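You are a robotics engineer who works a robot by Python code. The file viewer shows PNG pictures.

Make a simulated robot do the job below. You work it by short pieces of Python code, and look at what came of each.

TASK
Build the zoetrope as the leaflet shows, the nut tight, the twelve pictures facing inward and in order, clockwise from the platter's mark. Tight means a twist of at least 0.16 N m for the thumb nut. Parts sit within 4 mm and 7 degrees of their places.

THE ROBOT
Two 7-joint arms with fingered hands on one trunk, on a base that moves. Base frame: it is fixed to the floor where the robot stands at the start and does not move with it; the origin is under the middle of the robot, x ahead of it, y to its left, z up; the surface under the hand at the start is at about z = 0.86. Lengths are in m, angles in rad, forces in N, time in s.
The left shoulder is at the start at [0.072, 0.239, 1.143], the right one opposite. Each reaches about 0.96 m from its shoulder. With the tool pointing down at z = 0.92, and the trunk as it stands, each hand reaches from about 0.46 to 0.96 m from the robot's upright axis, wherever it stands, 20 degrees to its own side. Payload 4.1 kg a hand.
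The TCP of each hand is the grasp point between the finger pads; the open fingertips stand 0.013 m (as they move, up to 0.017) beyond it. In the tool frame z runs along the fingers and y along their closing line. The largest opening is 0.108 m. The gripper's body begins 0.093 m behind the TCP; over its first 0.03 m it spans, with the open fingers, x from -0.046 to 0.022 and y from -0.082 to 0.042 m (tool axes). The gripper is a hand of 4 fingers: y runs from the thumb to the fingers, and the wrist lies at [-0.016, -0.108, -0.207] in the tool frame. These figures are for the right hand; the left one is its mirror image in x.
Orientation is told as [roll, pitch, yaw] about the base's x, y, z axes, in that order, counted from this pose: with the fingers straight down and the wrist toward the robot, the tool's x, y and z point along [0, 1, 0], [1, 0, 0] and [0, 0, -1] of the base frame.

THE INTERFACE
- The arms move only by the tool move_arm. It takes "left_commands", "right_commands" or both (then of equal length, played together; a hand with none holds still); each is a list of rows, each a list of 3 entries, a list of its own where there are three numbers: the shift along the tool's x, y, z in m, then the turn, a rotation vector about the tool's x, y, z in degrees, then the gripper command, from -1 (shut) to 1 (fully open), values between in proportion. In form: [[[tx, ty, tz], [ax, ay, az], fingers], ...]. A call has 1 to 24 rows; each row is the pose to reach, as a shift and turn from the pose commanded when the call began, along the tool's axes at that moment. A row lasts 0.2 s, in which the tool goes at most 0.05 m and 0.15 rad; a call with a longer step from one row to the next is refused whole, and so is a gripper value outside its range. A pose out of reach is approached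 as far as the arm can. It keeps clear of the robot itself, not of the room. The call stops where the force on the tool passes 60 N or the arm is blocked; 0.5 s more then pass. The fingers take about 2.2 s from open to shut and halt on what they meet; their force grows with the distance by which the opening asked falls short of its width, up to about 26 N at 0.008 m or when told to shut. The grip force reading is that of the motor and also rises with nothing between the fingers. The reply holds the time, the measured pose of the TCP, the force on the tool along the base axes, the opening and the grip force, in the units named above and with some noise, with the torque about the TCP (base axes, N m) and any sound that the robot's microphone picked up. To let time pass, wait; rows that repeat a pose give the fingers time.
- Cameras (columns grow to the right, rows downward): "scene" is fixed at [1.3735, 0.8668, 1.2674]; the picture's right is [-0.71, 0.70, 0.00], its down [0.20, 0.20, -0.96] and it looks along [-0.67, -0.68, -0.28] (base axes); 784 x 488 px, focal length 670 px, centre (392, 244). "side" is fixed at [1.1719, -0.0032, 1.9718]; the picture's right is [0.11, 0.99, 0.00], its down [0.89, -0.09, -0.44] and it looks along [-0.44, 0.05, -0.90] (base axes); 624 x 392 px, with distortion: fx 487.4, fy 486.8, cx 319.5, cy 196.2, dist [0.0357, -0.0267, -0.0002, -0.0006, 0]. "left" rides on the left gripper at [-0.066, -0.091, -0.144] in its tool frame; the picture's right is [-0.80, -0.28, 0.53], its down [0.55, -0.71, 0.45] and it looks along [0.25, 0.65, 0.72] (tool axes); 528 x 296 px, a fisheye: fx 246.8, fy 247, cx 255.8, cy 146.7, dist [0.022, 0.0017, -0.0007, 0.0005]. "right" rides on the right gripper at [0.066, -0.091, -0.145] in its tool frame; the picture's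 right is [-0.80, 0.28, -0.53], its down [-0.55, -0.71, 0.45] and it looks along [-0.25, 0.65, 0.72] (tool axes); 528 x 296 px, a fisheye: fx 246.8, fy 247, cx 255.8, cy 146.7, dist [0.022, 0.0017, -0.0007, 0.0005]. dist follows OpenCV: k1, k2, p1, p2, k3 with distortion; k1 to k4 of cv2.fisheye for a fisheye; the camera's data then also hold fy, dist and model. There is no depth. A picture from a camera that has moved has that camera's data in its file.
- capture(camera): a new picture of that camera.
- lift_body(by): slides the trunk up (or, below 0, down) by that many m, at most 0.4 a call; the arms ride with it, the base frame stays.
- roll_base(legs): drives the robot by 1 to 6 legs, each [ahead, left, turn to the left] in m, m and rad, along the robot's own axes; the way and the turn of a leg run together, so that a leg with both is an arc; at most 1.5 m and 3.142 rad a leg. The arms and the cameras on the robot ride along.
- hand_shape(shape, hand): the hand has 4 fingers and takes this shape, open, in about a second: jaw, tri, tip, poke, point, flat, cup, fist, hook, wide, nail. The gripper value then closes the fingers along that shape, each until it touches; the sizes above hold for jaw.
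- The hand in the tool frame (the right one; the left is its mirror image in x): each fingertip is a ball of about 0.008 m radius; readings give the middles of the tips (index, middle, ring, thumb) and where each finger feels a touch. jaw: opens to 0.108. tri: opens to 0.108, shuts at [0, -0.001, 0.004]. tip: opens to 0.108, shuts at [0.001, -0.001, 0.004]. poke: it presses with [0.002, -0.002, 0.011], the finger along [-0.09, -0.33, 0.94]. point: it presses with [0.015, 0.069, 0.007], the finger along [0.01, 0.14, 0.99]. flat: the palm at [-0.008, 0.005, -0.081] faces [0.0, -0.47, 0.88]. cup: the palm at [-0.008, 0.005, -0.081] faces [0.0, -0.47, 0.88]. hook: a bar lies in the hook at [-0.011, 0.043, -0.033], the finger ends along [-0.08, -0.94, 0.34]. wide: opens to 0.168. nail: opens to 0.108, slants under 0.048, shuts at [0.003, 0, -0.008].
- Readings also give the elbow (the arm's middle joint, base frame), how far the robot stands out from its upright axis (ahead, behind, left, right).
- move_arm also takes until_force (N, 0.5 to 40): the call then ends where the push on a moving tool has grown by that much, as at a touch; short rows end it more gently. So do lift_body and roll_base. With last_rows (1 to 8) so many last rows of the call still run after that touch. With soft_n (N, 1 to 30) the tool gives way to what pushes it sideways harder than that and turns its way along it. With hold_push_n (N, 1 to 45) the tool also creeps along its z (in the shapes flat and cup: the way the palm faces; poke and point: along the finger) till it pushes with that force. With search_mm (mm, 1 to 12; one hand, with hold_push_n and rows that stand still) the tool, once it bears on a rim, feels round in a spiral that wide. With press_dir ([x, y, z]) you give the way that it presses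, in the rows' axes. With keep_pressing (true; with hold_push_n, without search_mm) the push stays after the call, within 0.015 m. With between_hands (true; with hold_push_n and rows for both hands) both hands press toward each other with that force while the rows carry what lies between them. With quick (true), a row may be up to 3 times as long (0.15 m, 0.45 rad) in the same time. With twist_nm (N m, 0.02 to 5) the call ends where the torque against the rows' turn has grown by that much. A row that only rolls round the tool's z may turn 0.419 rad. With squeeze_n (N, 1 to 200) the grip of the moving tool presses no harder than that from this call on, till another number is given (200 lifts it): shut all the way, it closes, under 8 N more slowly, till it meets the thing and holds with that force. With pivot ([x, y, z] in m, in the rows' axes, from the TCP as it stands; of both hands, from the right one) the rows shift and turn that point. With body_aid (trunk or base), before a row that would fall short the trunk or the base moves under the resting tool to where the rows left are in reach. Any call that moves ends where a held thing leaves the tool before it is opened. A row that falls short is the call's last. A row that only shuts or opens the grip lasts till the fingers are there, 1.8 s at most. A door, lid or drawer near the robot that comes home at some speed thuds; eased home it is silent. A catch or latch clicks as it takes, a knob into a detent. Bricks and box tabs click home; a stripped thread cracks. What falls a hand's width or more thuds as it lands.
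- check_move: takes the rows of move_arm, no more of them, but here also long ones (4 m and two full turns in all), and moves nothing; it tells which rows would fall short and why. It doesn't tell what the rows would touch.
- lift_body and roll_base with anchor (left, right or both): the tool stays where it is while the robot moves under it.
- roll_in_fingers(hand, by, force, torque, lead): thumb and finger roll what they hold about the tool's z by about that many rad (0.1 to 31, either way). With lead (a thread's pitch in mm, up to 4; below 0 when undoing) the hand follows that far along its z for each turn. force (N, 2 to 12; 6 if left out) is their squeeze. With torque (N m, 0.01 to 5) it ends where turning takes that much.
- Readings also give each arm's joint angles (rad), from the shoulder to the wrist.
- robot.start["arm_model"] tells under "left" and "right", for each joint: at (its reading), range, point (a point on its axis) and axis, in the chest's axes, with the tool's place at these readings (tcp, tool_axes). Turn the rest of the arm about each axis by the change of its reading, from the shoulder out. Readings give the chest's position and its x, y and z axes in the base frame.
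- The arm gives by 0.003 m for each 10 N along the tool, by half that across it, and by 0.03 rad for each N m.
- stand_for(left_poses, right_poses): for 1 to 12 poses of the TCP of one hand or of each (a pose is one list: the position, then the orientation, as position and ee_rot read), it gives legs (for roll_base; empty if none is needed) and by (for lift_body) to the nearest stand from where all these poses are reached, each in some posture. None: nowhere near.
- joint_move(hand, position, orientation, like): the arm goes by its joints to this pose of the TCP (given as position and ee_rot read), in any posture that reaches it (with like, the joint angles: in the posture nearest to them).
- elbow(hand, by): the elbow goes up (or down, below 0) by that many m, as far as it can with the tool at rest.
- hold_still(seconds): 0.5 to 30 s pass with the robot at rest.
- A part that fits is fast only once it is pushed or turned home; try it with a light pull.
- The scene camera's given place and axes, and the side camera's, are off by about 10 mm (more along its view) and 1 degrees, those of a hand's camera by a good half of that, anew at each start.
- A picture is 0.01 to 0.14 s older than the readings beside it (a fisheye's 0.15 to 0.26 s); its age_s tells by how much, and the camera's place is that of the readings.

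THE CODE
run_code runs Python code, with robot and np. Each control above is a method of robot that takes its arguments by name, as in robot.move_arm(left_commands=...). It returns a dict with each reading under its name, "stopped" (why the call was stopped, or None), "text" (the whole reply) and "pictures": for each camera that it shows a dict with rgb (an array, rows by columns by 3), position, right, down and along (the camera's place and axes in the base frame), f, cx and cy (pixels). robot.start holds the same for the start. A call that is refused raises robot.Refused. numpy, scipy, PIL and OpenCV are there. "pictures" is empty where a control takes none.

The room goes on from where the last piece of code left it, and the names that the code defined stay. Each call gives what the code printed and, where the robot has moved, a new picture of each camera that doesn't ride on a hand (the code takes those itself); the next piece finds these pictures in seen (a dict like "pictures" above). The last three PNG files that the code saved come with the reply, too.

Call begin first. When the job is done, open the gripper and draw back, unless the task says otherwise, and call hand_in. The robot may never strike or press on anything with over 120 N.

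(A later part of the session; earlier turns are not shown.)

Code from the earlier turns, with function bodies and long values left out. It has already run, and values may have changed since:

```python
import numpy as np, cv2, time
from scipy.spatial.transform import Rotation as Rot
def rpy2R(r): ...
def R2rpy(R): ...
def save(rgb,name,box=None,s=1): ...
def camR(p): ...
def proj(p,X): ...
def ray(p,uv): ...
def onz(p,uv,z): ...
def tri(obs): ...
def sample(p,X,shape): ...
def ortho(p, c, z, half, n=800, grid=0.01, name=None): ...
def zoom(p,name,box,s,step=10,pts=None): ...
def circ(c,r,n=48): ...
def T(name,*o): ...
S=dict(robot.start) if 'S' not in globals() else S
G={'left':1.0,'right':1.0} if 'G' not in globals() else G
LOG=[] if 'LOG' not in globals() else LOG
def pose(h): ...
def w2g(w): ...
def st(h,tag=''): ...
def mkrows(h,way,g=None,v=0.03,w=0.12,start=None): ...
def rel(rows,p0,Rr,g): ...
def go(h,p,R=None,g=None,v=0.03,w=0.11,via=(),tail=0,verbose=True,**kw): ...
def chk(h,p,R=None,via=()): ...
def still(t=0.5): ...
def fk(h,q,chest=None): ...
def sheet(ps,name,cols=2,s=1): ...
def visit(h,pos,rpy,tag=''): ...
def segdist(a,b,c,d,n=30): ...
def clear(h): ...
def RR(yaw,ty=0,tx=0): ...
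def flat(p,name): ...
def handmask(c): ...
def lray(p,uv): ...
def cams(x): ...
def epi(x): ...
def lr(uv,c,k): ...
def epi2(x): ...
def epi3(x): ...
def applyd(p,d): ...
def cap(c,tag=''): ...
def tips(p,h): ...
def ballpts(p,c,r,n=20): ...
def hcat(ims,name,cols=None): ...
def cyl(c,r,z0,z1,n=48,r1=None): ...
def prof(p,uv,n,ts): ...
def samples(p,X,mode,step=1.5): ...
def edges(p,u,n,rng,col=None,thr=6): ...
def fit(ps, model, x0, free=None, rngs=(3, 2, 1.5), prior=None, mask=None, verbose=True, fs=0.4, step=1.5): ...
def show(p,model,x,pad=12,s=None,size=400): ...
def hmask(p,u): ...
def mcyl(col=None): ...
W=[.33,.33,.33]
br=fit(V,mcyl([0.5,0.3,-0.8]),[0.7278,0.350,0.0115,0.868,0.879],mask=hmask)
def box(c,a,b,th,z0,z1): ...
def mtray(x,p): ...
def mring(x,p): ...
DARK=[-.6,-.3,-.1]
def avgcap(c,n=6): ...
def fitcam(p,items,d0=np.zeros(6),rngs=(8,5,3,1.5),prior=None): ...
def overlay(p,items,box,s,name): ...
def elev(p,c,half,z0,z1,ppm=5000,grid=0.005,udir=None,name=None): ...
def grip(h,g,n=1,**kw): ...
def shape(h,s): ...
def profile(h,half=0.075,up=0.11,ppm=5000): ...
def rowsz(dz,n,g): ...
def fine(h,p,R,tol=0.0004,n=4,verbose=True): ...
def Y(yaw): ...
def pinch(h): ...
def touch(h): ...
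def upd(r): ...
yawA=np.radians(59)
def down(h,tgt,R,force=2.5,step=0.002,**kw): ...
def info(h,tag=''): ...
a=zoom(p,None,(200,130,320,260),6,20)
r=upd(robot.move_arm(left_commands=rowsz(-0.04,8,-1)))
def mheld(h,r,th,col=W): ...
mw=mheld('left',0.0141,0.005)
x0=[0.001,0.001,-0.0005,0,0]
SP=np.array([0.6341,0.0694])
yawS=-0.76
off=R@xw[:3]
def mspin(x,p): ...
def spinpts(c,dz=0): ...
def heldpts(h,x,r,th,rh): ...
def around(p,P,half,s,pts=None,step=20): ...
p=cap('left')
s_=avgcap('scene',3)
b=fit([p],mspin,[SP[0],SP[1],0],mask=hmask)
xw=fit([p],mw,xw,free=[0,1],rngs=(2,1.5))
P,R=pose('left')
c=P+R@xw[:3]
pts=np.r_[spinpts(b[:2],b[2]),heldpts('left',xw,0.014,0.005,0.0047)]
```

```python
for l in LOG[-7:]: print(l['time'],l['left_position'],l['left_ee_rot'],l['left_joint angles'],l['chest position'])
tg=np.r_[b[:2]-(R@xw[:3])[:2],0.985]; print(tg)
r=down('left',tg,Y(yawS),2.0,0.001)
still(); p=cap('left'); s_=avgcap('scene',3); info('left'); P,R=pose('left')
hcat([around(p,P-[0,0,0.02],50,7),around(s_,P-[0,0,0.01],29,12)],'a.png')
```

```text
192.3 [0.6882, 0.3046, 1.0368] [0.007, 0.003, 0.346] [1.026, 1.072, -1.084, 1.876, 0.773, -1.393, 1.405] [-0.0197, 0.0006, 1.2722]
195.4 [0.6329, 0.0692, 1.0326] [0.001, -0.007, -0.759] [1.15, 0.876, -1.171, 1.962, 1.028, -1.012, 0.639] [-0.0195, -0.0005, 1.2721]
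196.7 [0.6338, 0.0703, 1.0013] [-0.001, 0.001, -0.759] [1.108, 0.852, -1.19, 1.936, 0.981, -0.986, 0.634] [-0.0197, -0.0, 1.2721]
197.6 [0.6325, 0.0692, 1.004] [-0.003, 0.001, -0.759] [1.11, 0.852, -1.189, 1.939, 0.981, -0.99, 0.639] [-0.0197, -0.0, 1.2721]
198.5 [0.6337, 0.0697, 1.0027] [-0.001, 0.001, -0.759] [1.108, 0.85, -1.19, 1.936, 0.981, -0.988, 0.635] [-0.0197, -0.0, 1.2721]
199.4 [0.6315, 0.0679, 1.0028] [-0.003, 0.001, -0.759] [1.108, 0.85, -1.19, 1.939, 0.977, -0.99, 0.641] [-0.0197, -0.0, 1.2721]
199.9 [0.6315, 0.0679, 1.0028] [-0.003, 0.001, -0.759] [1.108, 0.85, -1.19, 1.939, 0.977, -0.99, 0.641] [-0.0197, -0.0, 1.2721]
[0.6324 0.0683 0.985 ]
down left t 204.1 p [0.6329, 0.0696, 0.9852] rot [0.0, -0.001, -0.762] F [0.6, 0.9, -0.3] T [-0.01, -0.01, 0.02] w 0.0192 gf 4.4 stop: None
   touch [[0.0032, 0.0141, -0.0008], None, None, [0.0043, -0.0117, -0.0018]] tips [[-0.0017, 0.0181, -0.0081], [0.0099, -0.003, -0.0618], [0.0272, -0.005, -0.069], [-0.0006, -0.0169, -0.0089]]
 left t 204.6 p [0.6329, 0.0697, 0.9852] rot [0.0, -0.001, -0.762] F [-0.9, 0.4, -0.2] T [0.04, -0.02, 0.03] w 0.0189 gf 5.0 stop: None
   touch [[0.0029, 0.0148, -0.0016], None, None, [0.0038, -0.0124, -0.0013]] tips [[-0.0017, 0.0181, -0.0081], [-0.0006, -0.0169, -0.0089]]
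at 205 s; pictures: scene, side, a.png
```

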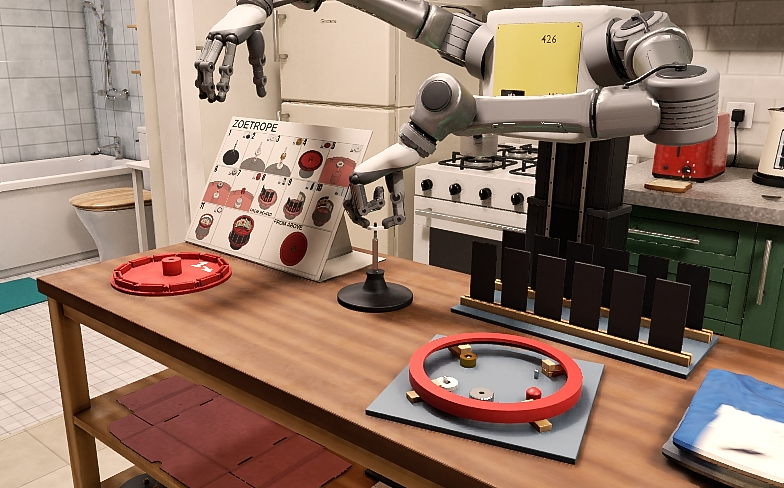

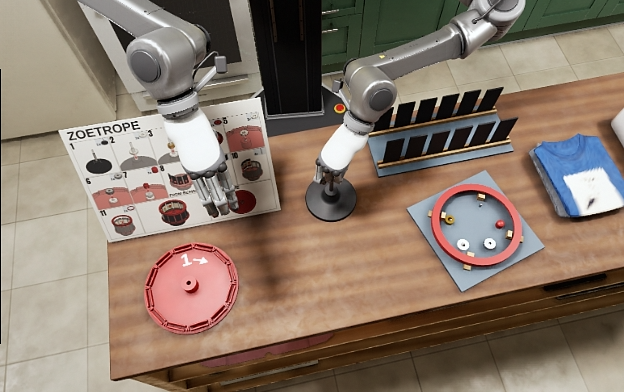

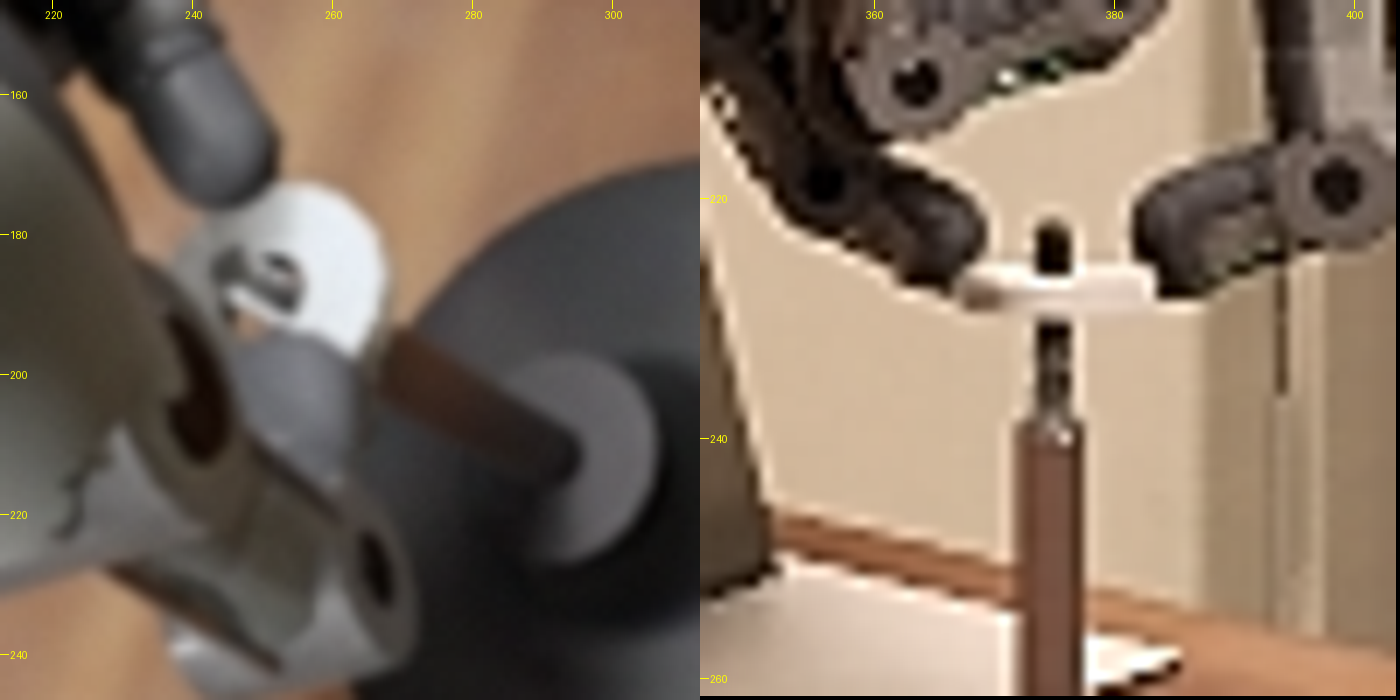

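```python
def fine(h,p,R,tol=0.0006,n=4,gain=0.5,verbose=True):
    p=np.array(p,float); p1,R1=pose(h)
    if np.linalg.norm(p1-p)>0.004 or Rot.from_matrix(R1.T@R).magnitude()>0.02:
        d=p-p1; L=np.linalg.norm(d)
        via=[(p-d/L*0.004,R)] if L>0.01 else []
        rows=mkrows(h,via,v=0.012,w=0.08) if via else []
        last=rows[-1] if rows else (p1,R1)
        rows+=mkrows(h,[(p,R)],v=0.001,w=0.05,start=last)
        if len(rows)>24: go(h,via[0][0],R,v=0.02,verbose=False); return fine(h,p,R,tol,n,gain,verbose)
        upd(robot.move_arm(**{h+'_commands':rel(rows,p1,R1,G[h])}))
    for i in range(n):
        p1,R1=pose(h); e=np.linalg.norm(p1-p); rv=Rot.from_matrix(R1.T@R).as_rotvec()
        if e<tol and np.linalg.norm(rv)<0.008: break
        rr=[(p1+(p-p1)*gain*s,R1@Rot.from_rotvec(rv*gain*s).as_matrix()) for s in (0.5,1)]
        upd(robot.move_arm(**{h+'_commands':rel(rr,p1,R1,G[h])}))
    p1,R1=pose(h)
    if verbose: print('fine',h,np.round((p1-p)*1000,1),'rot %.3f'%Rot.from_matrix(R1.T@R).magnitude(),'n',i,'t',S['time'])
Rt=Y(yawS)@Rot.from_euler('y',-8,degrees=True).as_matrix()
ow=np.array([0.0017,0.0008,-0.0003]); SPl=np.array([0.6345,0.0690])
fine('left',np.r_[SPl,0.974]-Rt@ow,Rt)
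still(); p=cap('left'); s_=avgcap('scene',3); info('left'); P,R=pose('left')
ims=[around(p,P-[0,0,0.02],50,7),around(s_,P-[0,0,0.01],29,12)]
r=down('left',np.r_[SPl,0.954]-Rt@ow,Rt,1.5,0.001)
still(); p=cap('left'); s_=avgcap('scene',3); info('left'); P,R=pose('left'); print(S['left_mean force'])
hcat(ims+[around(p,P-[0,0,0.02],50,7),around(s_,P-[0,0,0.0],29,12)],'a.png',2)
```

```text
fine left [ 0.3 -0.4  0.3] rot 0.003 n 3 t 209.0
 left t 209.5 p [0.633, 0.068, 0.9742] rot [-0.142, -0.002, -0.759] F [0.0, -0.3, -0.2] T [-0.02, -0.02, -0.02] w 0.0187 gf 4.6 stop: None
   touch [[0.003, 0.0145, -0.0015], None, None, [0.0037, -0.0117, -0.0009]] tips [[-0.0017, 0.0181, -0.0081], [-0.0011, -0.0176, -0.0084]]
down left t 212.4 p [0.632, 0.0684, 0.9649] rot [-0.142, -0.002, -0.759] F [1.3, 0.3, -0.5] T [0.04, 0.05, 0.02] w 0.019 gf 5.4 stop: stopped in row 12 (left hand): the force on the tool changed by as much as was asked; the commanded pose now lies on the row's line, as far along as the tool got
   touch [[0.0034, 0.0135, -0.0008], None, None, [0.0036, -0.0116, -0.0009]] tips [[-0.0017, 0.0181, -0.0081], [0.0099, -0.003, -0.0618], [0.0272, -0.005, -0.069], [-0.0011, -0.0173, -0.009]]
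 left t 212.9 p [0.632, 0.0684, 0.9649] rot [-0.142, -0.002, -0.759] F [1.0, 0.8, -0.2] T [0.02, 0.01, -0.01] w 0.0195 gf 5.3 stop: None
   touch [[0.0029, 0.0139, -0.0007], None, None, [0.0034, -0.0123, -0.0006]] tips [[-0.0017, 0.0181, -0.0081], [-0.0011, -0.0173, -0.009]]
[0.87, 0.89, -0.3]
at 213 s; pictures: scene, side, a.png
```

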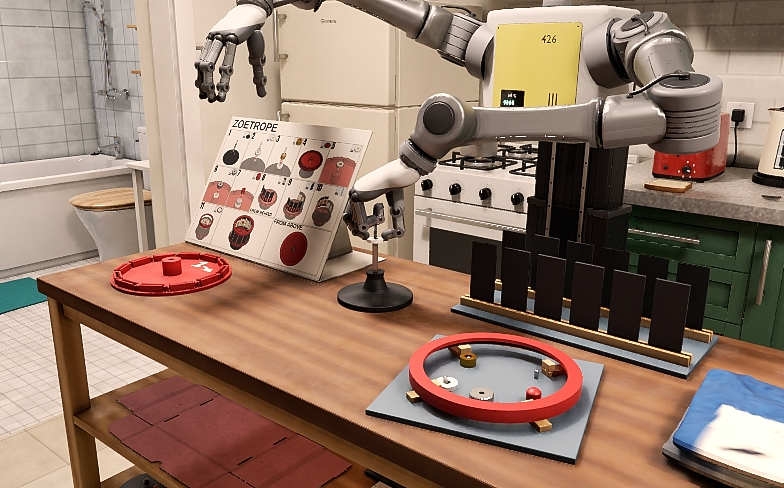

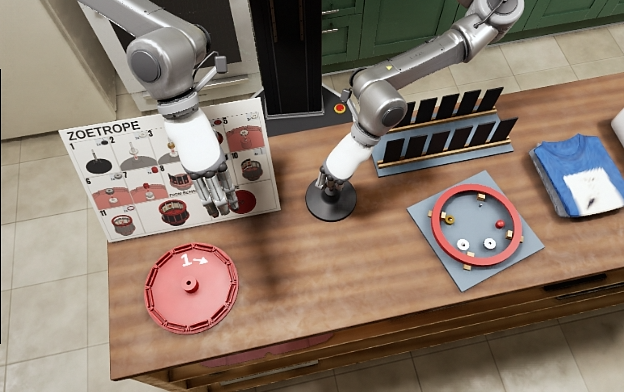

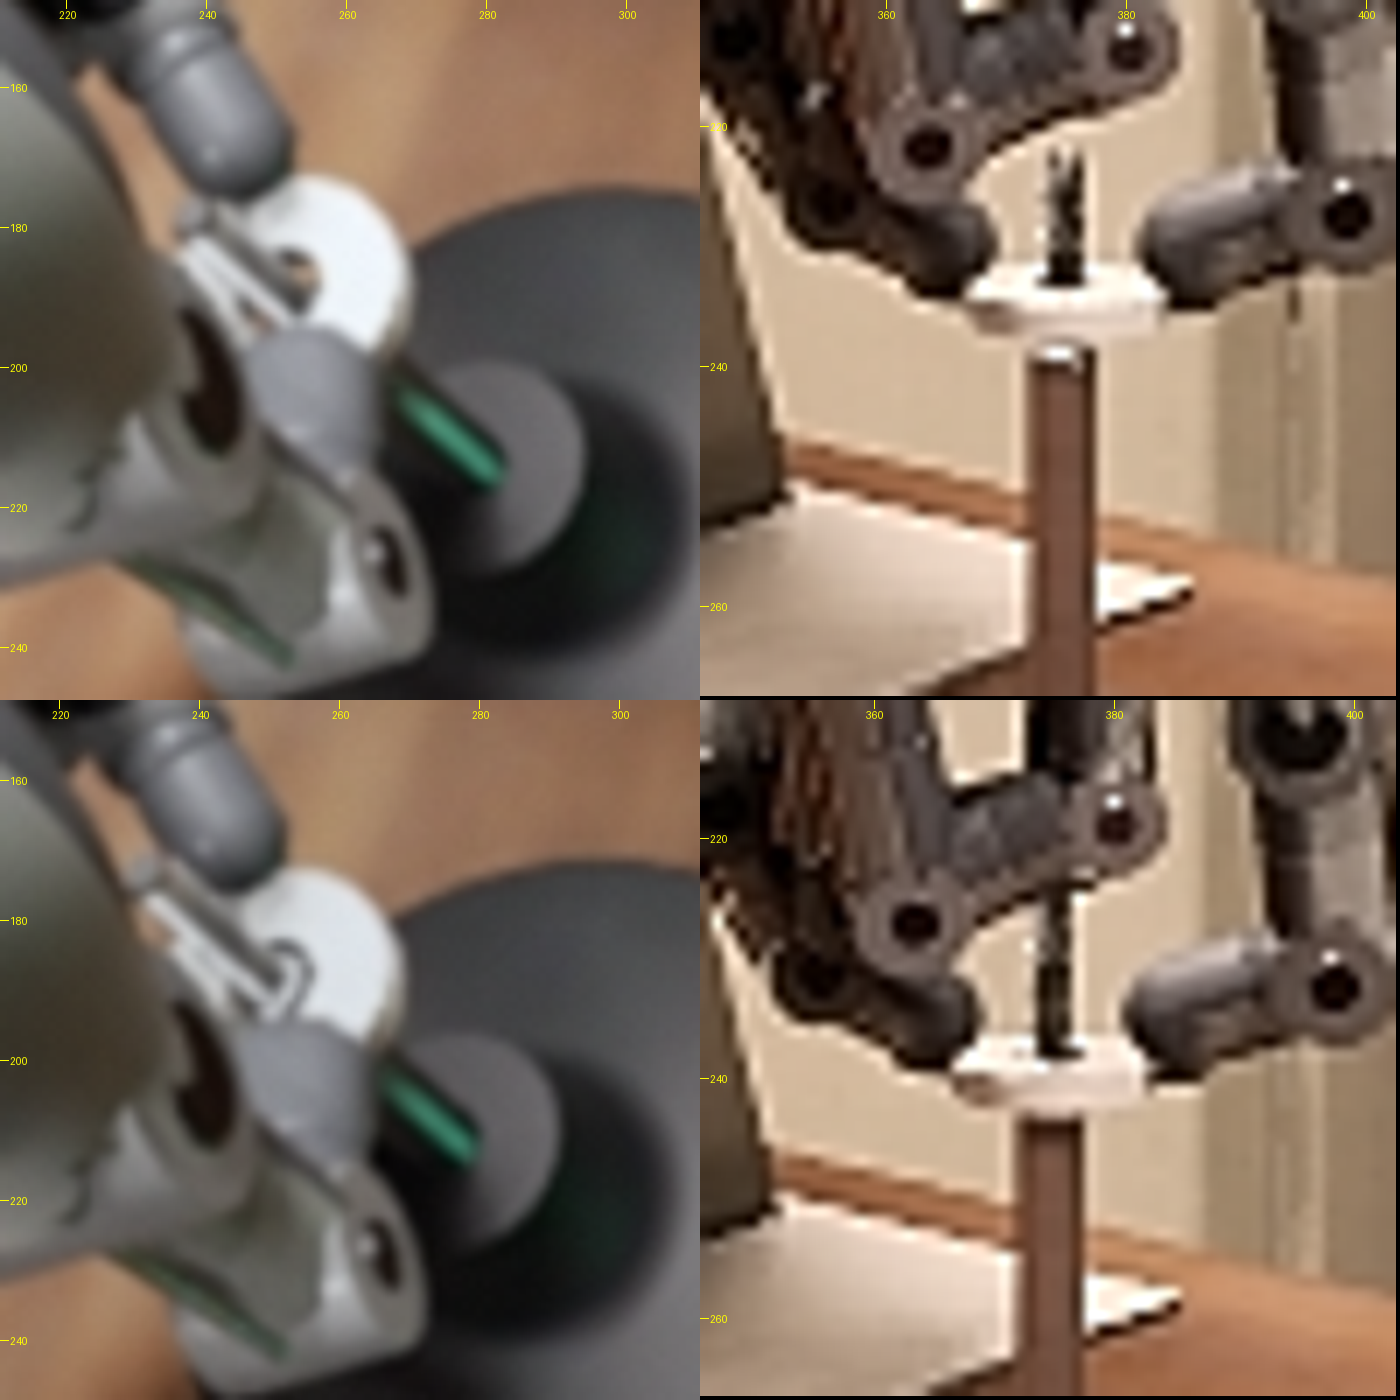

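```python
P,R=pose('left')
r=down('left',np.r_[P[0]+0.0012,P[1]+0.0008,0.921],Rt,2.5,0.002)
still(); p=cap('left'); s_=avgcap('scene',3); info('left'); P,R=pose('left'); print(S['left_mean force'])
hcat([around(p,P+[0,0,0.01],70,5),around(s_,P+[0,0,0.03],50,7)],'a.png',2)
```

```text
down left t 217.8 p [0.6328, 0.0694, 0.9208] rot [-0.139, 0.005, -0.757] F [0.0, 0.3, 0.3] T [0.01, 0.01, 0.02] w 0.0188 gf 5.0 stop: None
   touch [[0.0022, 0.0139, -0.0015], None, None, [0.0039, -0.0119, -0.0011]] tips [[-0.0017, 0.0181, -0.0081], [0.0099, -0.003, -0.0618], [0.0272, -0.005, -0.069], [-0.0011, -0.0173, -0.009]]
 left t 218.3 p [0.6327, 0.0694, 0.9209] rot [-0.14, 0.005, -0.76] F [1.0, -0.5, -0.7] T [-0.02, -0.04, 0.01] w 0.0189 gf 4.7 stop: None
   touch [[0.002, 0.014, -0.001], None, None, [0.0039, -0.0117, -0.0004]] tips [[-0.0017, 0.0181, -0.0081], [-0.0011, -0.0173, -0.009]]
[-0.1, -0.56, -0.07]
at 218 s; pictures: scene, side, a.png
```

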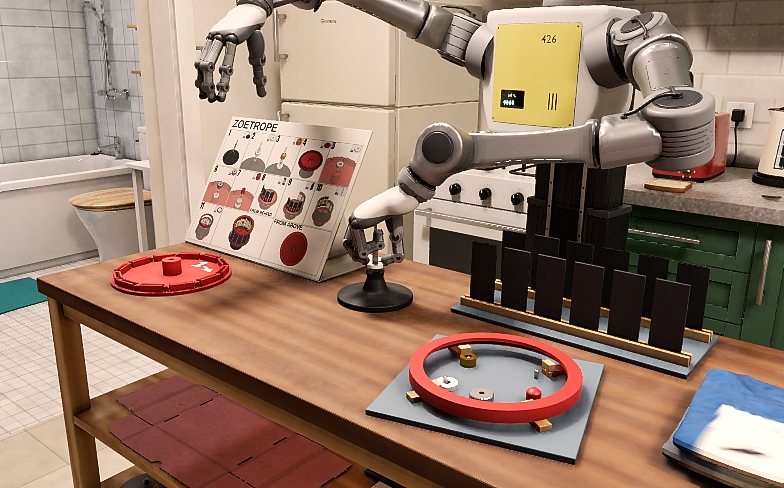

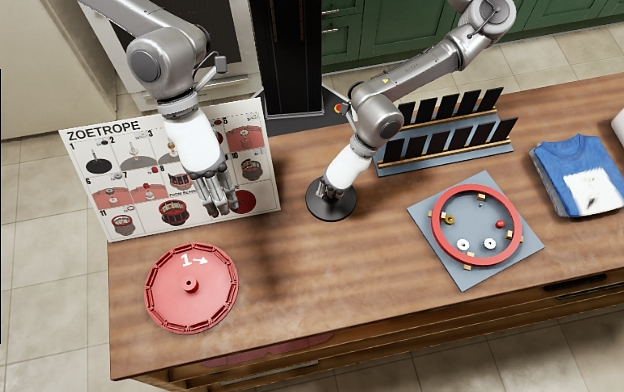

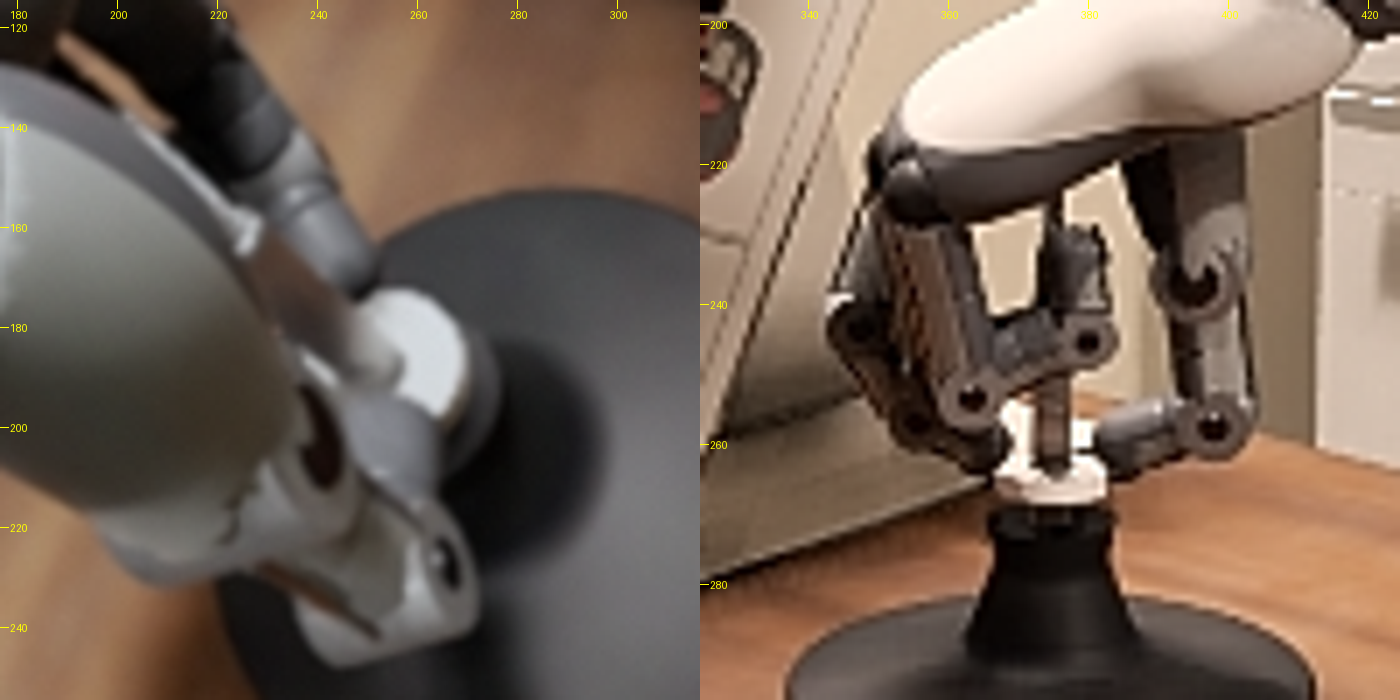

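```python
P,R=pose('left')
r=down('left',np.r_[P[0],P[1],0.914],Rt,2.0,0.001)
grip('left',w2g(0.036),2); info('left')
P,R=pose('left')
r=down('left',np.r_[P[:2]+Rt[:2,0]*0.004,1.02],Rt,4.0,0.005)
still(); s_=avgcap('scene',3); p=cap('left')
hcat([elev(s_,SP,0.03,0.86,1.01,5000),around(p,np.r_[SP,0.93],50,7)],'a.png')
```

```text
down left t 220.6 p [0.6343, 0.0688, 0.9138] rot [-0.134, -0.006, -0.757] F [-0.8, -0.6, 0.2] T [-0.03, -0.02, -0.02] w 0.0189 gf 4.7 stop: None
   touch [[0.002, 0.0136, -0.0006], None, None, [0.0037, -0.0122, -0.0005]] tips [[-0.002, 0.0174, -0.0083], [0.0099, -0.003, -0.0618], [0.0272, -0.005, -0.069], [-0.0011, -0.0173, -0.009]]
 left t 221.9 p [0.6346, 0.0692, 0.9138] rot [-0.134, -0.004, -0.757] F [0.2, -0.8, 0.3] T [0.02, 0.04, -0.03] w 0.036 gf 0.0 stop: None
   touch None tips [[-0.0004, 0.0267, -0.0083], [0.0011, -0.0258, -0.0086]]
down left t 227.0 p [0.6358, 0.0736, 1.0192] rot [-0.139, -0.003, -0.762] F [0.9, -0.9, 0.5] T [0.03, 0.03, -0.01] w 0.0361 gf 0.1 stop: None
   touch None tips [[-0.0004, 0.0267, -0.0083], [0.0091, -0.0035, -0.0509], [0.0265, -0.007, -0.0599], [0.0011, -0.0258, -0.0086]]
at 228 s; pictures: scene, side, a.png
```

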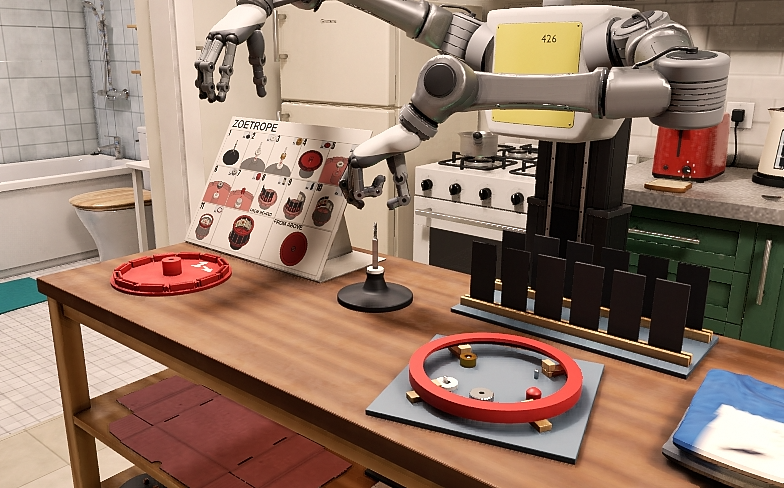

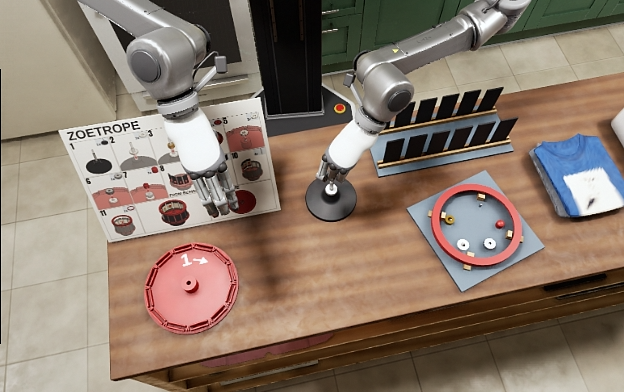

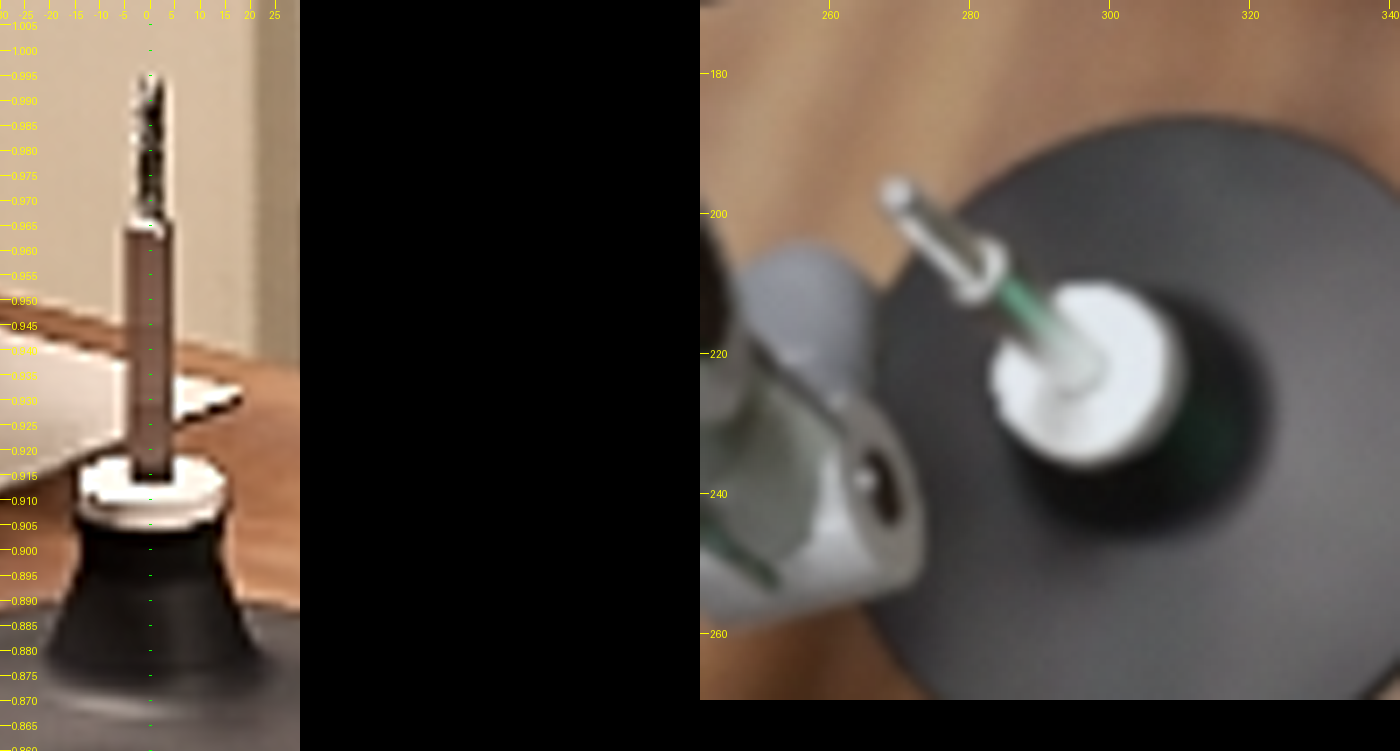

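```python
def lean(yaw,a): return Y(yaw)@Rot.from_euler('y',a,degrees=True).as_matrix()
yawB=np.radians(-20); Rb=lean(yawB,-8)
go('left',[br[0],br[1],0.96],Rb,via=[([0.68,0.16,1.04],Y(-0.6)),([br[0],br[1]-0.03,1.02],Rb)])
shape('left','tip'); grip('left',w2g(0.031),2)
ob=np.array([0.0005,-0.0003,0.0033])
fine('left',np.r_[br[:2],0.897]-Rb@ob,Rb); print(S['left_elbow'],S['left_gripper_width'],S['left_fingertips'])
still(); p=cap('left')
x=fit([p],lambda x,p:[(circ([x[0],x[1],0.8785],0.0111),'loop',[0.5,0.3,-0.8])],[br[0],br[1]])
P,R=pose('left')
around(p,P,80,6,circ([x[0],x[1],0.8785],0.0111)).save('a.png')
```

```text
left t 230.7 p [0.7271, 0.3501, 0.9617] rot [-0.142, 0.003, -0.345] F [0.4, 0.2, -1.5] T [-0.02, -0.01, 0.03] w 0.0361 gf 0.1 stop: None
fine left [ 1.5  0.4 -0.3] rot 0.006 n 3 t 238.5
[0.339, 0.5119, 1.1771] 0.0312 [[0.0004, 0.0229, 0.0038], [0.0091, -0.0035, -0.0509], [0.0269, -0.0081, -0.0583], [0.0024, -0.0241, 0.0031]]
fit [0.7262 0.3515] n 33 med 0.41
at 239 s; pictures: scene, side, a.png
```

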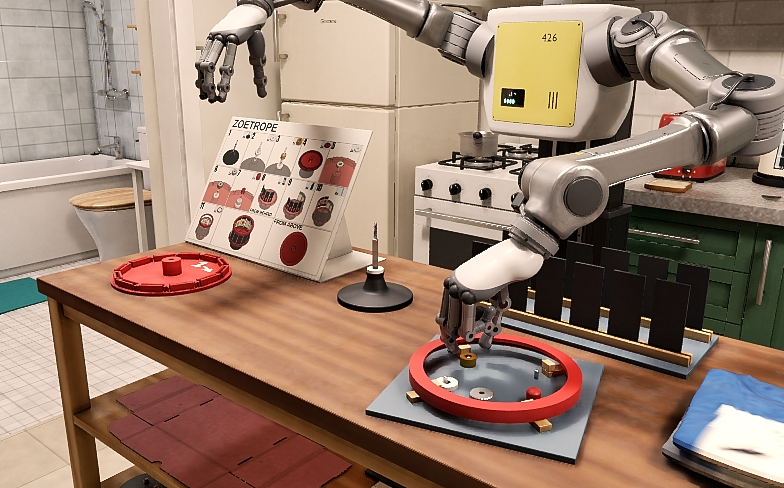

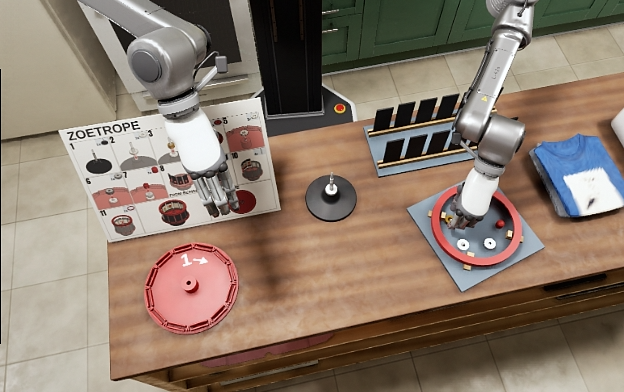

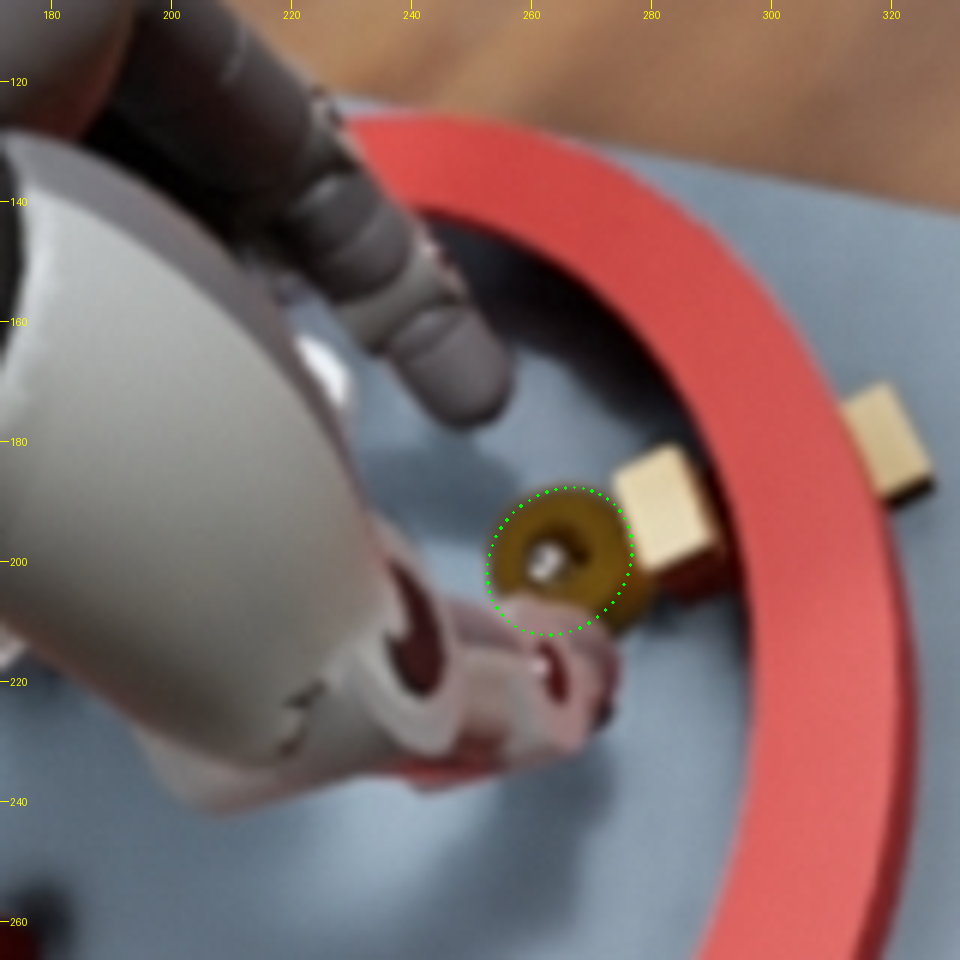

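```python
c=(x+br[:2])/2
r=down('left',np.r_[c,0.873]-Rb@ob,Rb,2.0,0.0012)
P,R=pose('left'); print('pinch at',P+R@pinch('left'),c)
if np.linalg.norm((P+R@pinch('left'))[:2]-c)<0.0025 and P[2]<0.882:
    grip('left',-1,6,squeeze_n=6); info('left','shut')
    P,R=pose('left'); go('left',P+[0,0,0.006],R,v=0.002); info('left')
still(); p=cap('left'); s_=avgcap('scene',3); P,R=pose('left')
hcat([around(p,P,50,7),around(s_,P,35,10)],'a.png')
```

```text
down left t 243.4 p [0.7254, 0.3498, 0.8817] rot [-0.142, -0.002, -0.348] F [-0.1, 0.2, 1.0] T [-0.01, 0.03, 0.01] w 0.0306 gf 0.2 stop: stopped in row 19 (left hand): the force on the tool changed by as much as was asked; the commanded pose now lies on the row's line, as far along as the tool got
   touch None tips [[0.0004, 0.0229, 0.0038], [0.0091, -0.0035, -0.0509], [0.0269, -0.0081, -0.0583], [0.0009, -0.0243, 0.0028]]
pinch at [0.7248 0.3502 0.8783] [0.7266 0.3512]
shut left t 245.5 p [0.7245, 0.3502, 0.8814] rot [-0.142, -0.002, -0.348] F [0.8, -0.7, -0.7] T [-0.02, -0.03, 0.0] w 0.0156 gf 6.2 stop: None
   touch [[0.0013, 0.0108, 0.0048], None, None, [0.002, -0.0108, 0.0031]] tips [[-0.0004, 0.0159, 0.0046], [0.0005, -0.0165, 0.0027]]
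 left t 246.6 p [0.7272, 0.3508, 0.8871] rot [-0.142, -0.002, -0.348] F [0.2, -0.7, -0.4] T [-0.01, -0.03, -0.01] w 0.0152 gf 2.6 stop: None
 left t 246.6 p [0.7272, 0.3508, 0.8871] rot [-0.142, -0.002, -0.348] F [0.2, -0.7, -0.4] T [-0.01, -0.03, -0.01] w 0.0152 gf 2.6 stop: None
   touch [[0.0012, 0.0107, 0.0045], None, None, [0.0014, -0.0118, 0.0033]] tips [[-0.0004, 0.0159, 0.0046], [0.0005, -0.0165, 0.0027]]
at 247 s; pictures: scene, side, a.png
```

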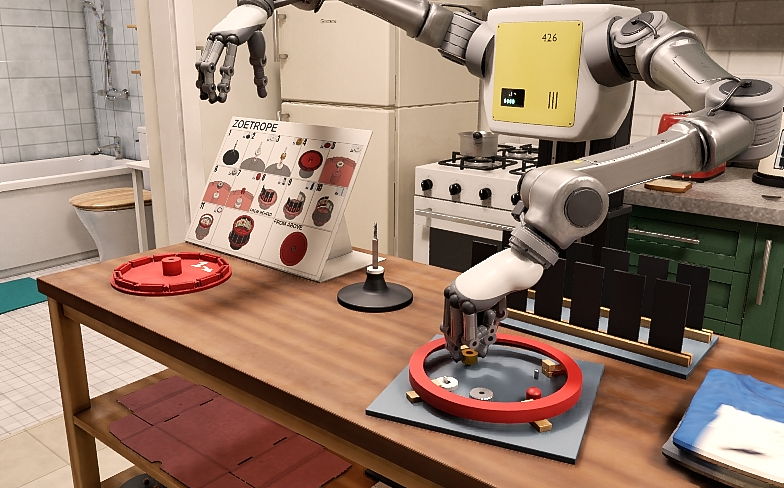

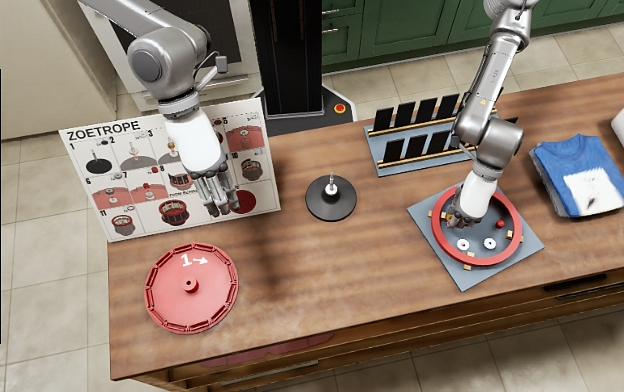

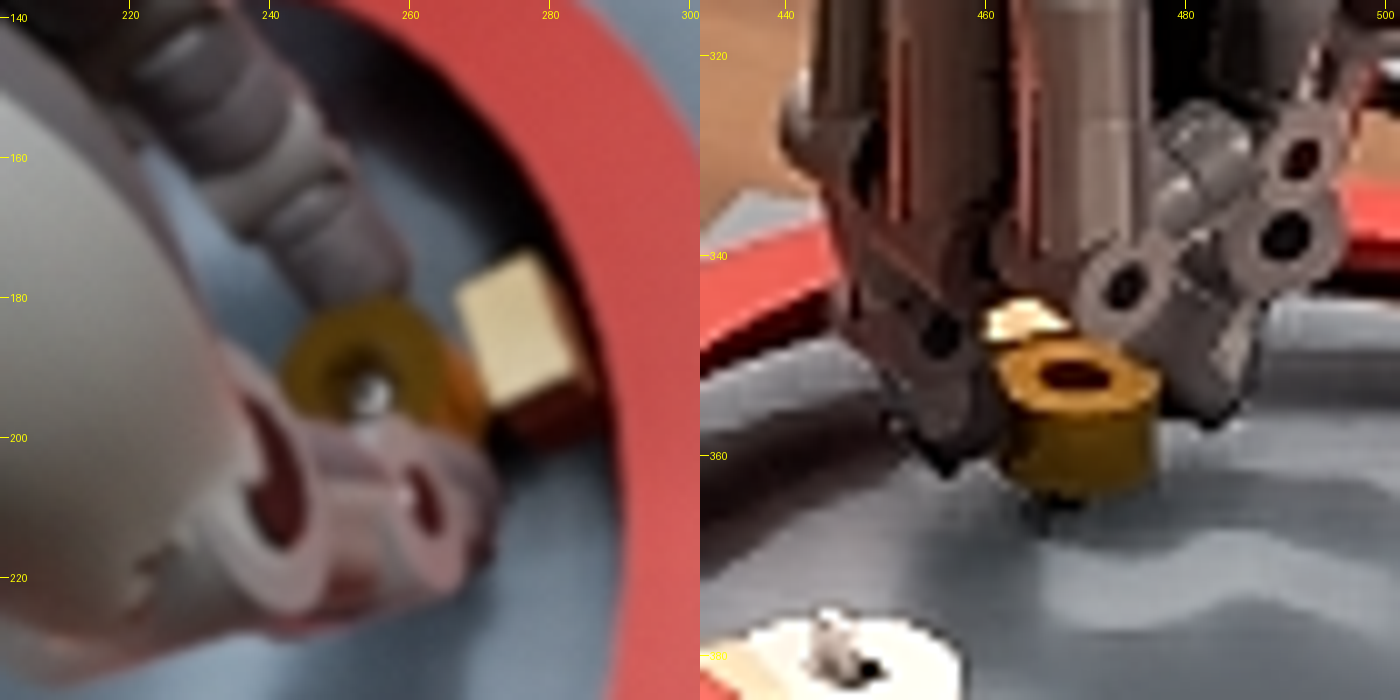

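```python
p0=p
for i in range(3):
    still(1.5); info('left')
p=cap('left'); s_=avgcap('scene',3); P,R=pose('left')
hcat([around(p0,P,30,10),around(p,P,30,10)],'a.png')
```

```text
left t 248.6 p [0.7272, 0.3507, 0.8869] rot [-0.142, -0.002, -0.348] F [0.0, 0.5, 0.1] T [0.0, 0.02, 0.0] w 0.0146 gf 3.5 stop: None
   touch [[0.001, 0.0108, 0.0049], None, None, [0.0018, -0.0117, 0.0038]] tips [[-0.0013, 0.0167, 0.0051], [0.0012, -0.0184, 0.0034]]
 left t 250.1 p [0.7272, 0.3507, 0.8869] rot [-0.142, -0.002, -0.348] F [-0.5, 0.2, -0.6] T [0.01, 0.07, 0.02] w 0.0145 gf 2.9 stop: None
   touch [[0.0008, 0.0101, 0.0043], None, None, [0.0017, -0.011, 0.0026]] tips [[-0.0013, 0.0167, 0.0051], [0.0012, -0.0184, 0.0034]]
 left t 251.6 p [0.7272, 0.3507, 0.8869] rot [-0.142, -0.002, -0.348] F [-0.9, 0.2, 0.5] T [-0.03, 0.02, 0.0] w 0.0144 gf 2.8 stop: None
   touch [[0.0006, 0.0096, 0.0051], None, None, [0.0023, -0.0114, 0.0032]] tips [[-0.0013, 0.0167, 0.0051], [0.0012, -0.0184, 0.0034]]
at 252 s; pictures: scene, side, a.png
```

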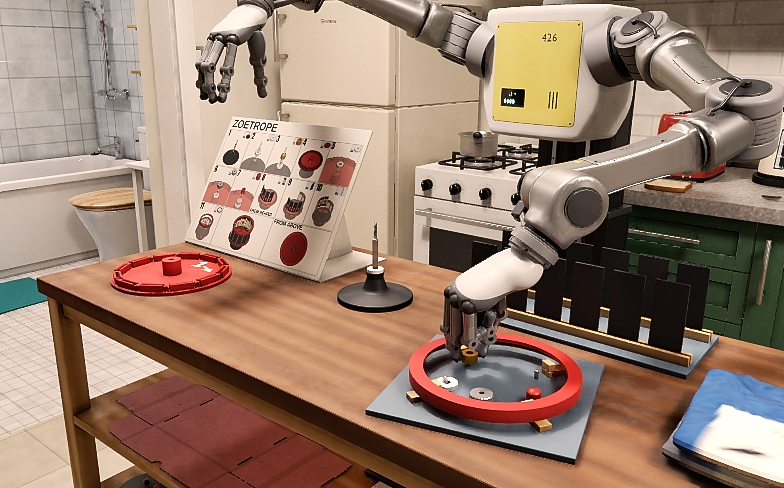

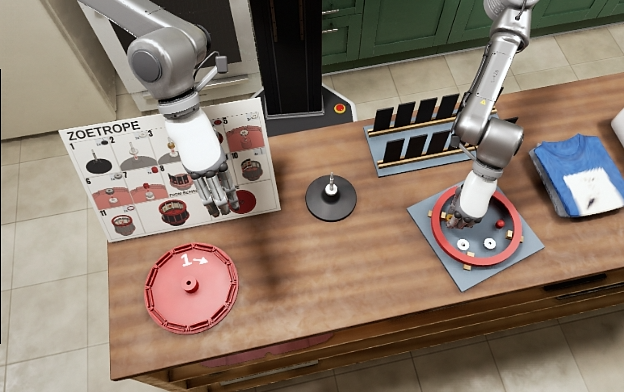

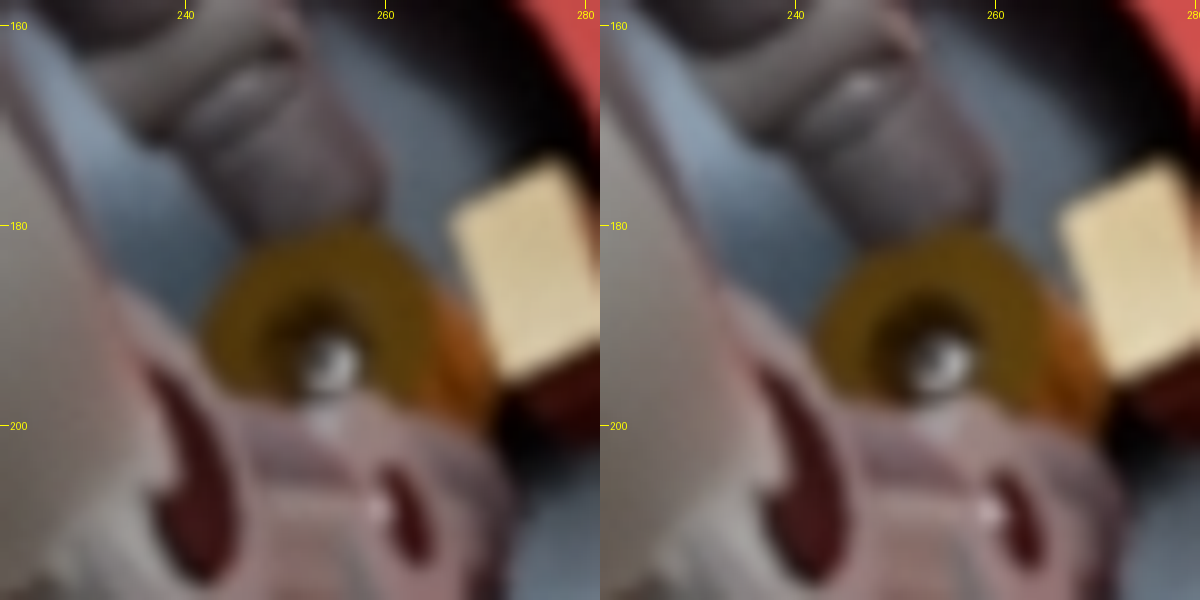

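```python
P,R=pose('left')
r=down('left',P-[0,0,0.0065],Rb,2.0,0.001)
grip('left',w2g(0.031),2)
P,R=pose('left'); go('left',P+[0,0,0.05],Rb,v=0.008)
shape('left','nail'); grip('left',w2g(0.028),2)
yawB=np.radians(-24); Rb=lean(yawB,-5)
ob=np.array([-0.001,0.0,-0.003])
fine('left',np.r_[br[:2],0.905]-Rb@ob,Rb); print(S['left_gripper_width'],S['left_fingertips'])
still(); p=cap('left')
x=fit([p],lambda x,p:[(circ([x[0],x[1],0.8785],0.0111),'loop',[0.5,0.3,-0.8])],[br[0],br[1]])
P,R=pose('left')
around(p,P,80,6,circ([x[0],x[1],0.8785],0.0111)).save('a.png')
```

```text
down left t 253.4 p [0.7252, 0.352, 0.8814] rot [-0.138, 0.005, -0.357] F [0.2, -0.4, 1.3] T [-0.02, -0.01, 0.0] w 0.0144 gf 2.5 stop: None
   touch [[0.0016, 0.0108, 0.0047], None, None, [0.0021, -0.0106, 0.0029]] tips [[-0.0013, 0.0167, 0.0051], [0.0091, -0.0037, -0.058], [0.0266, -0.0064, -0.0664], [0.0012, -0.0184, 0.0034]]
 left t 257.0 p [0.7255, 0.3514, 0.9307] rot [-0.139, -0.008, -0.346] F [1.0, -0.3, 1.3] T [0.01, -0.01, 0.02] w 0.0325 gf 0.1 stop: None
fine left [0.2 0.2 1.2] rot 0.007 n 3 t 264.3
0.0282 [[-0.0008, 0.022, -0.0073], [0.0093, -0.004, -0.0503], [0.0277, -0.0074, -0.0602], [-0.0004, -0.0233, -0.0086]]
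fit [0.726  0.3524] n 27 med 0.16
at 265 s; pictures: scene, side, a.png
```

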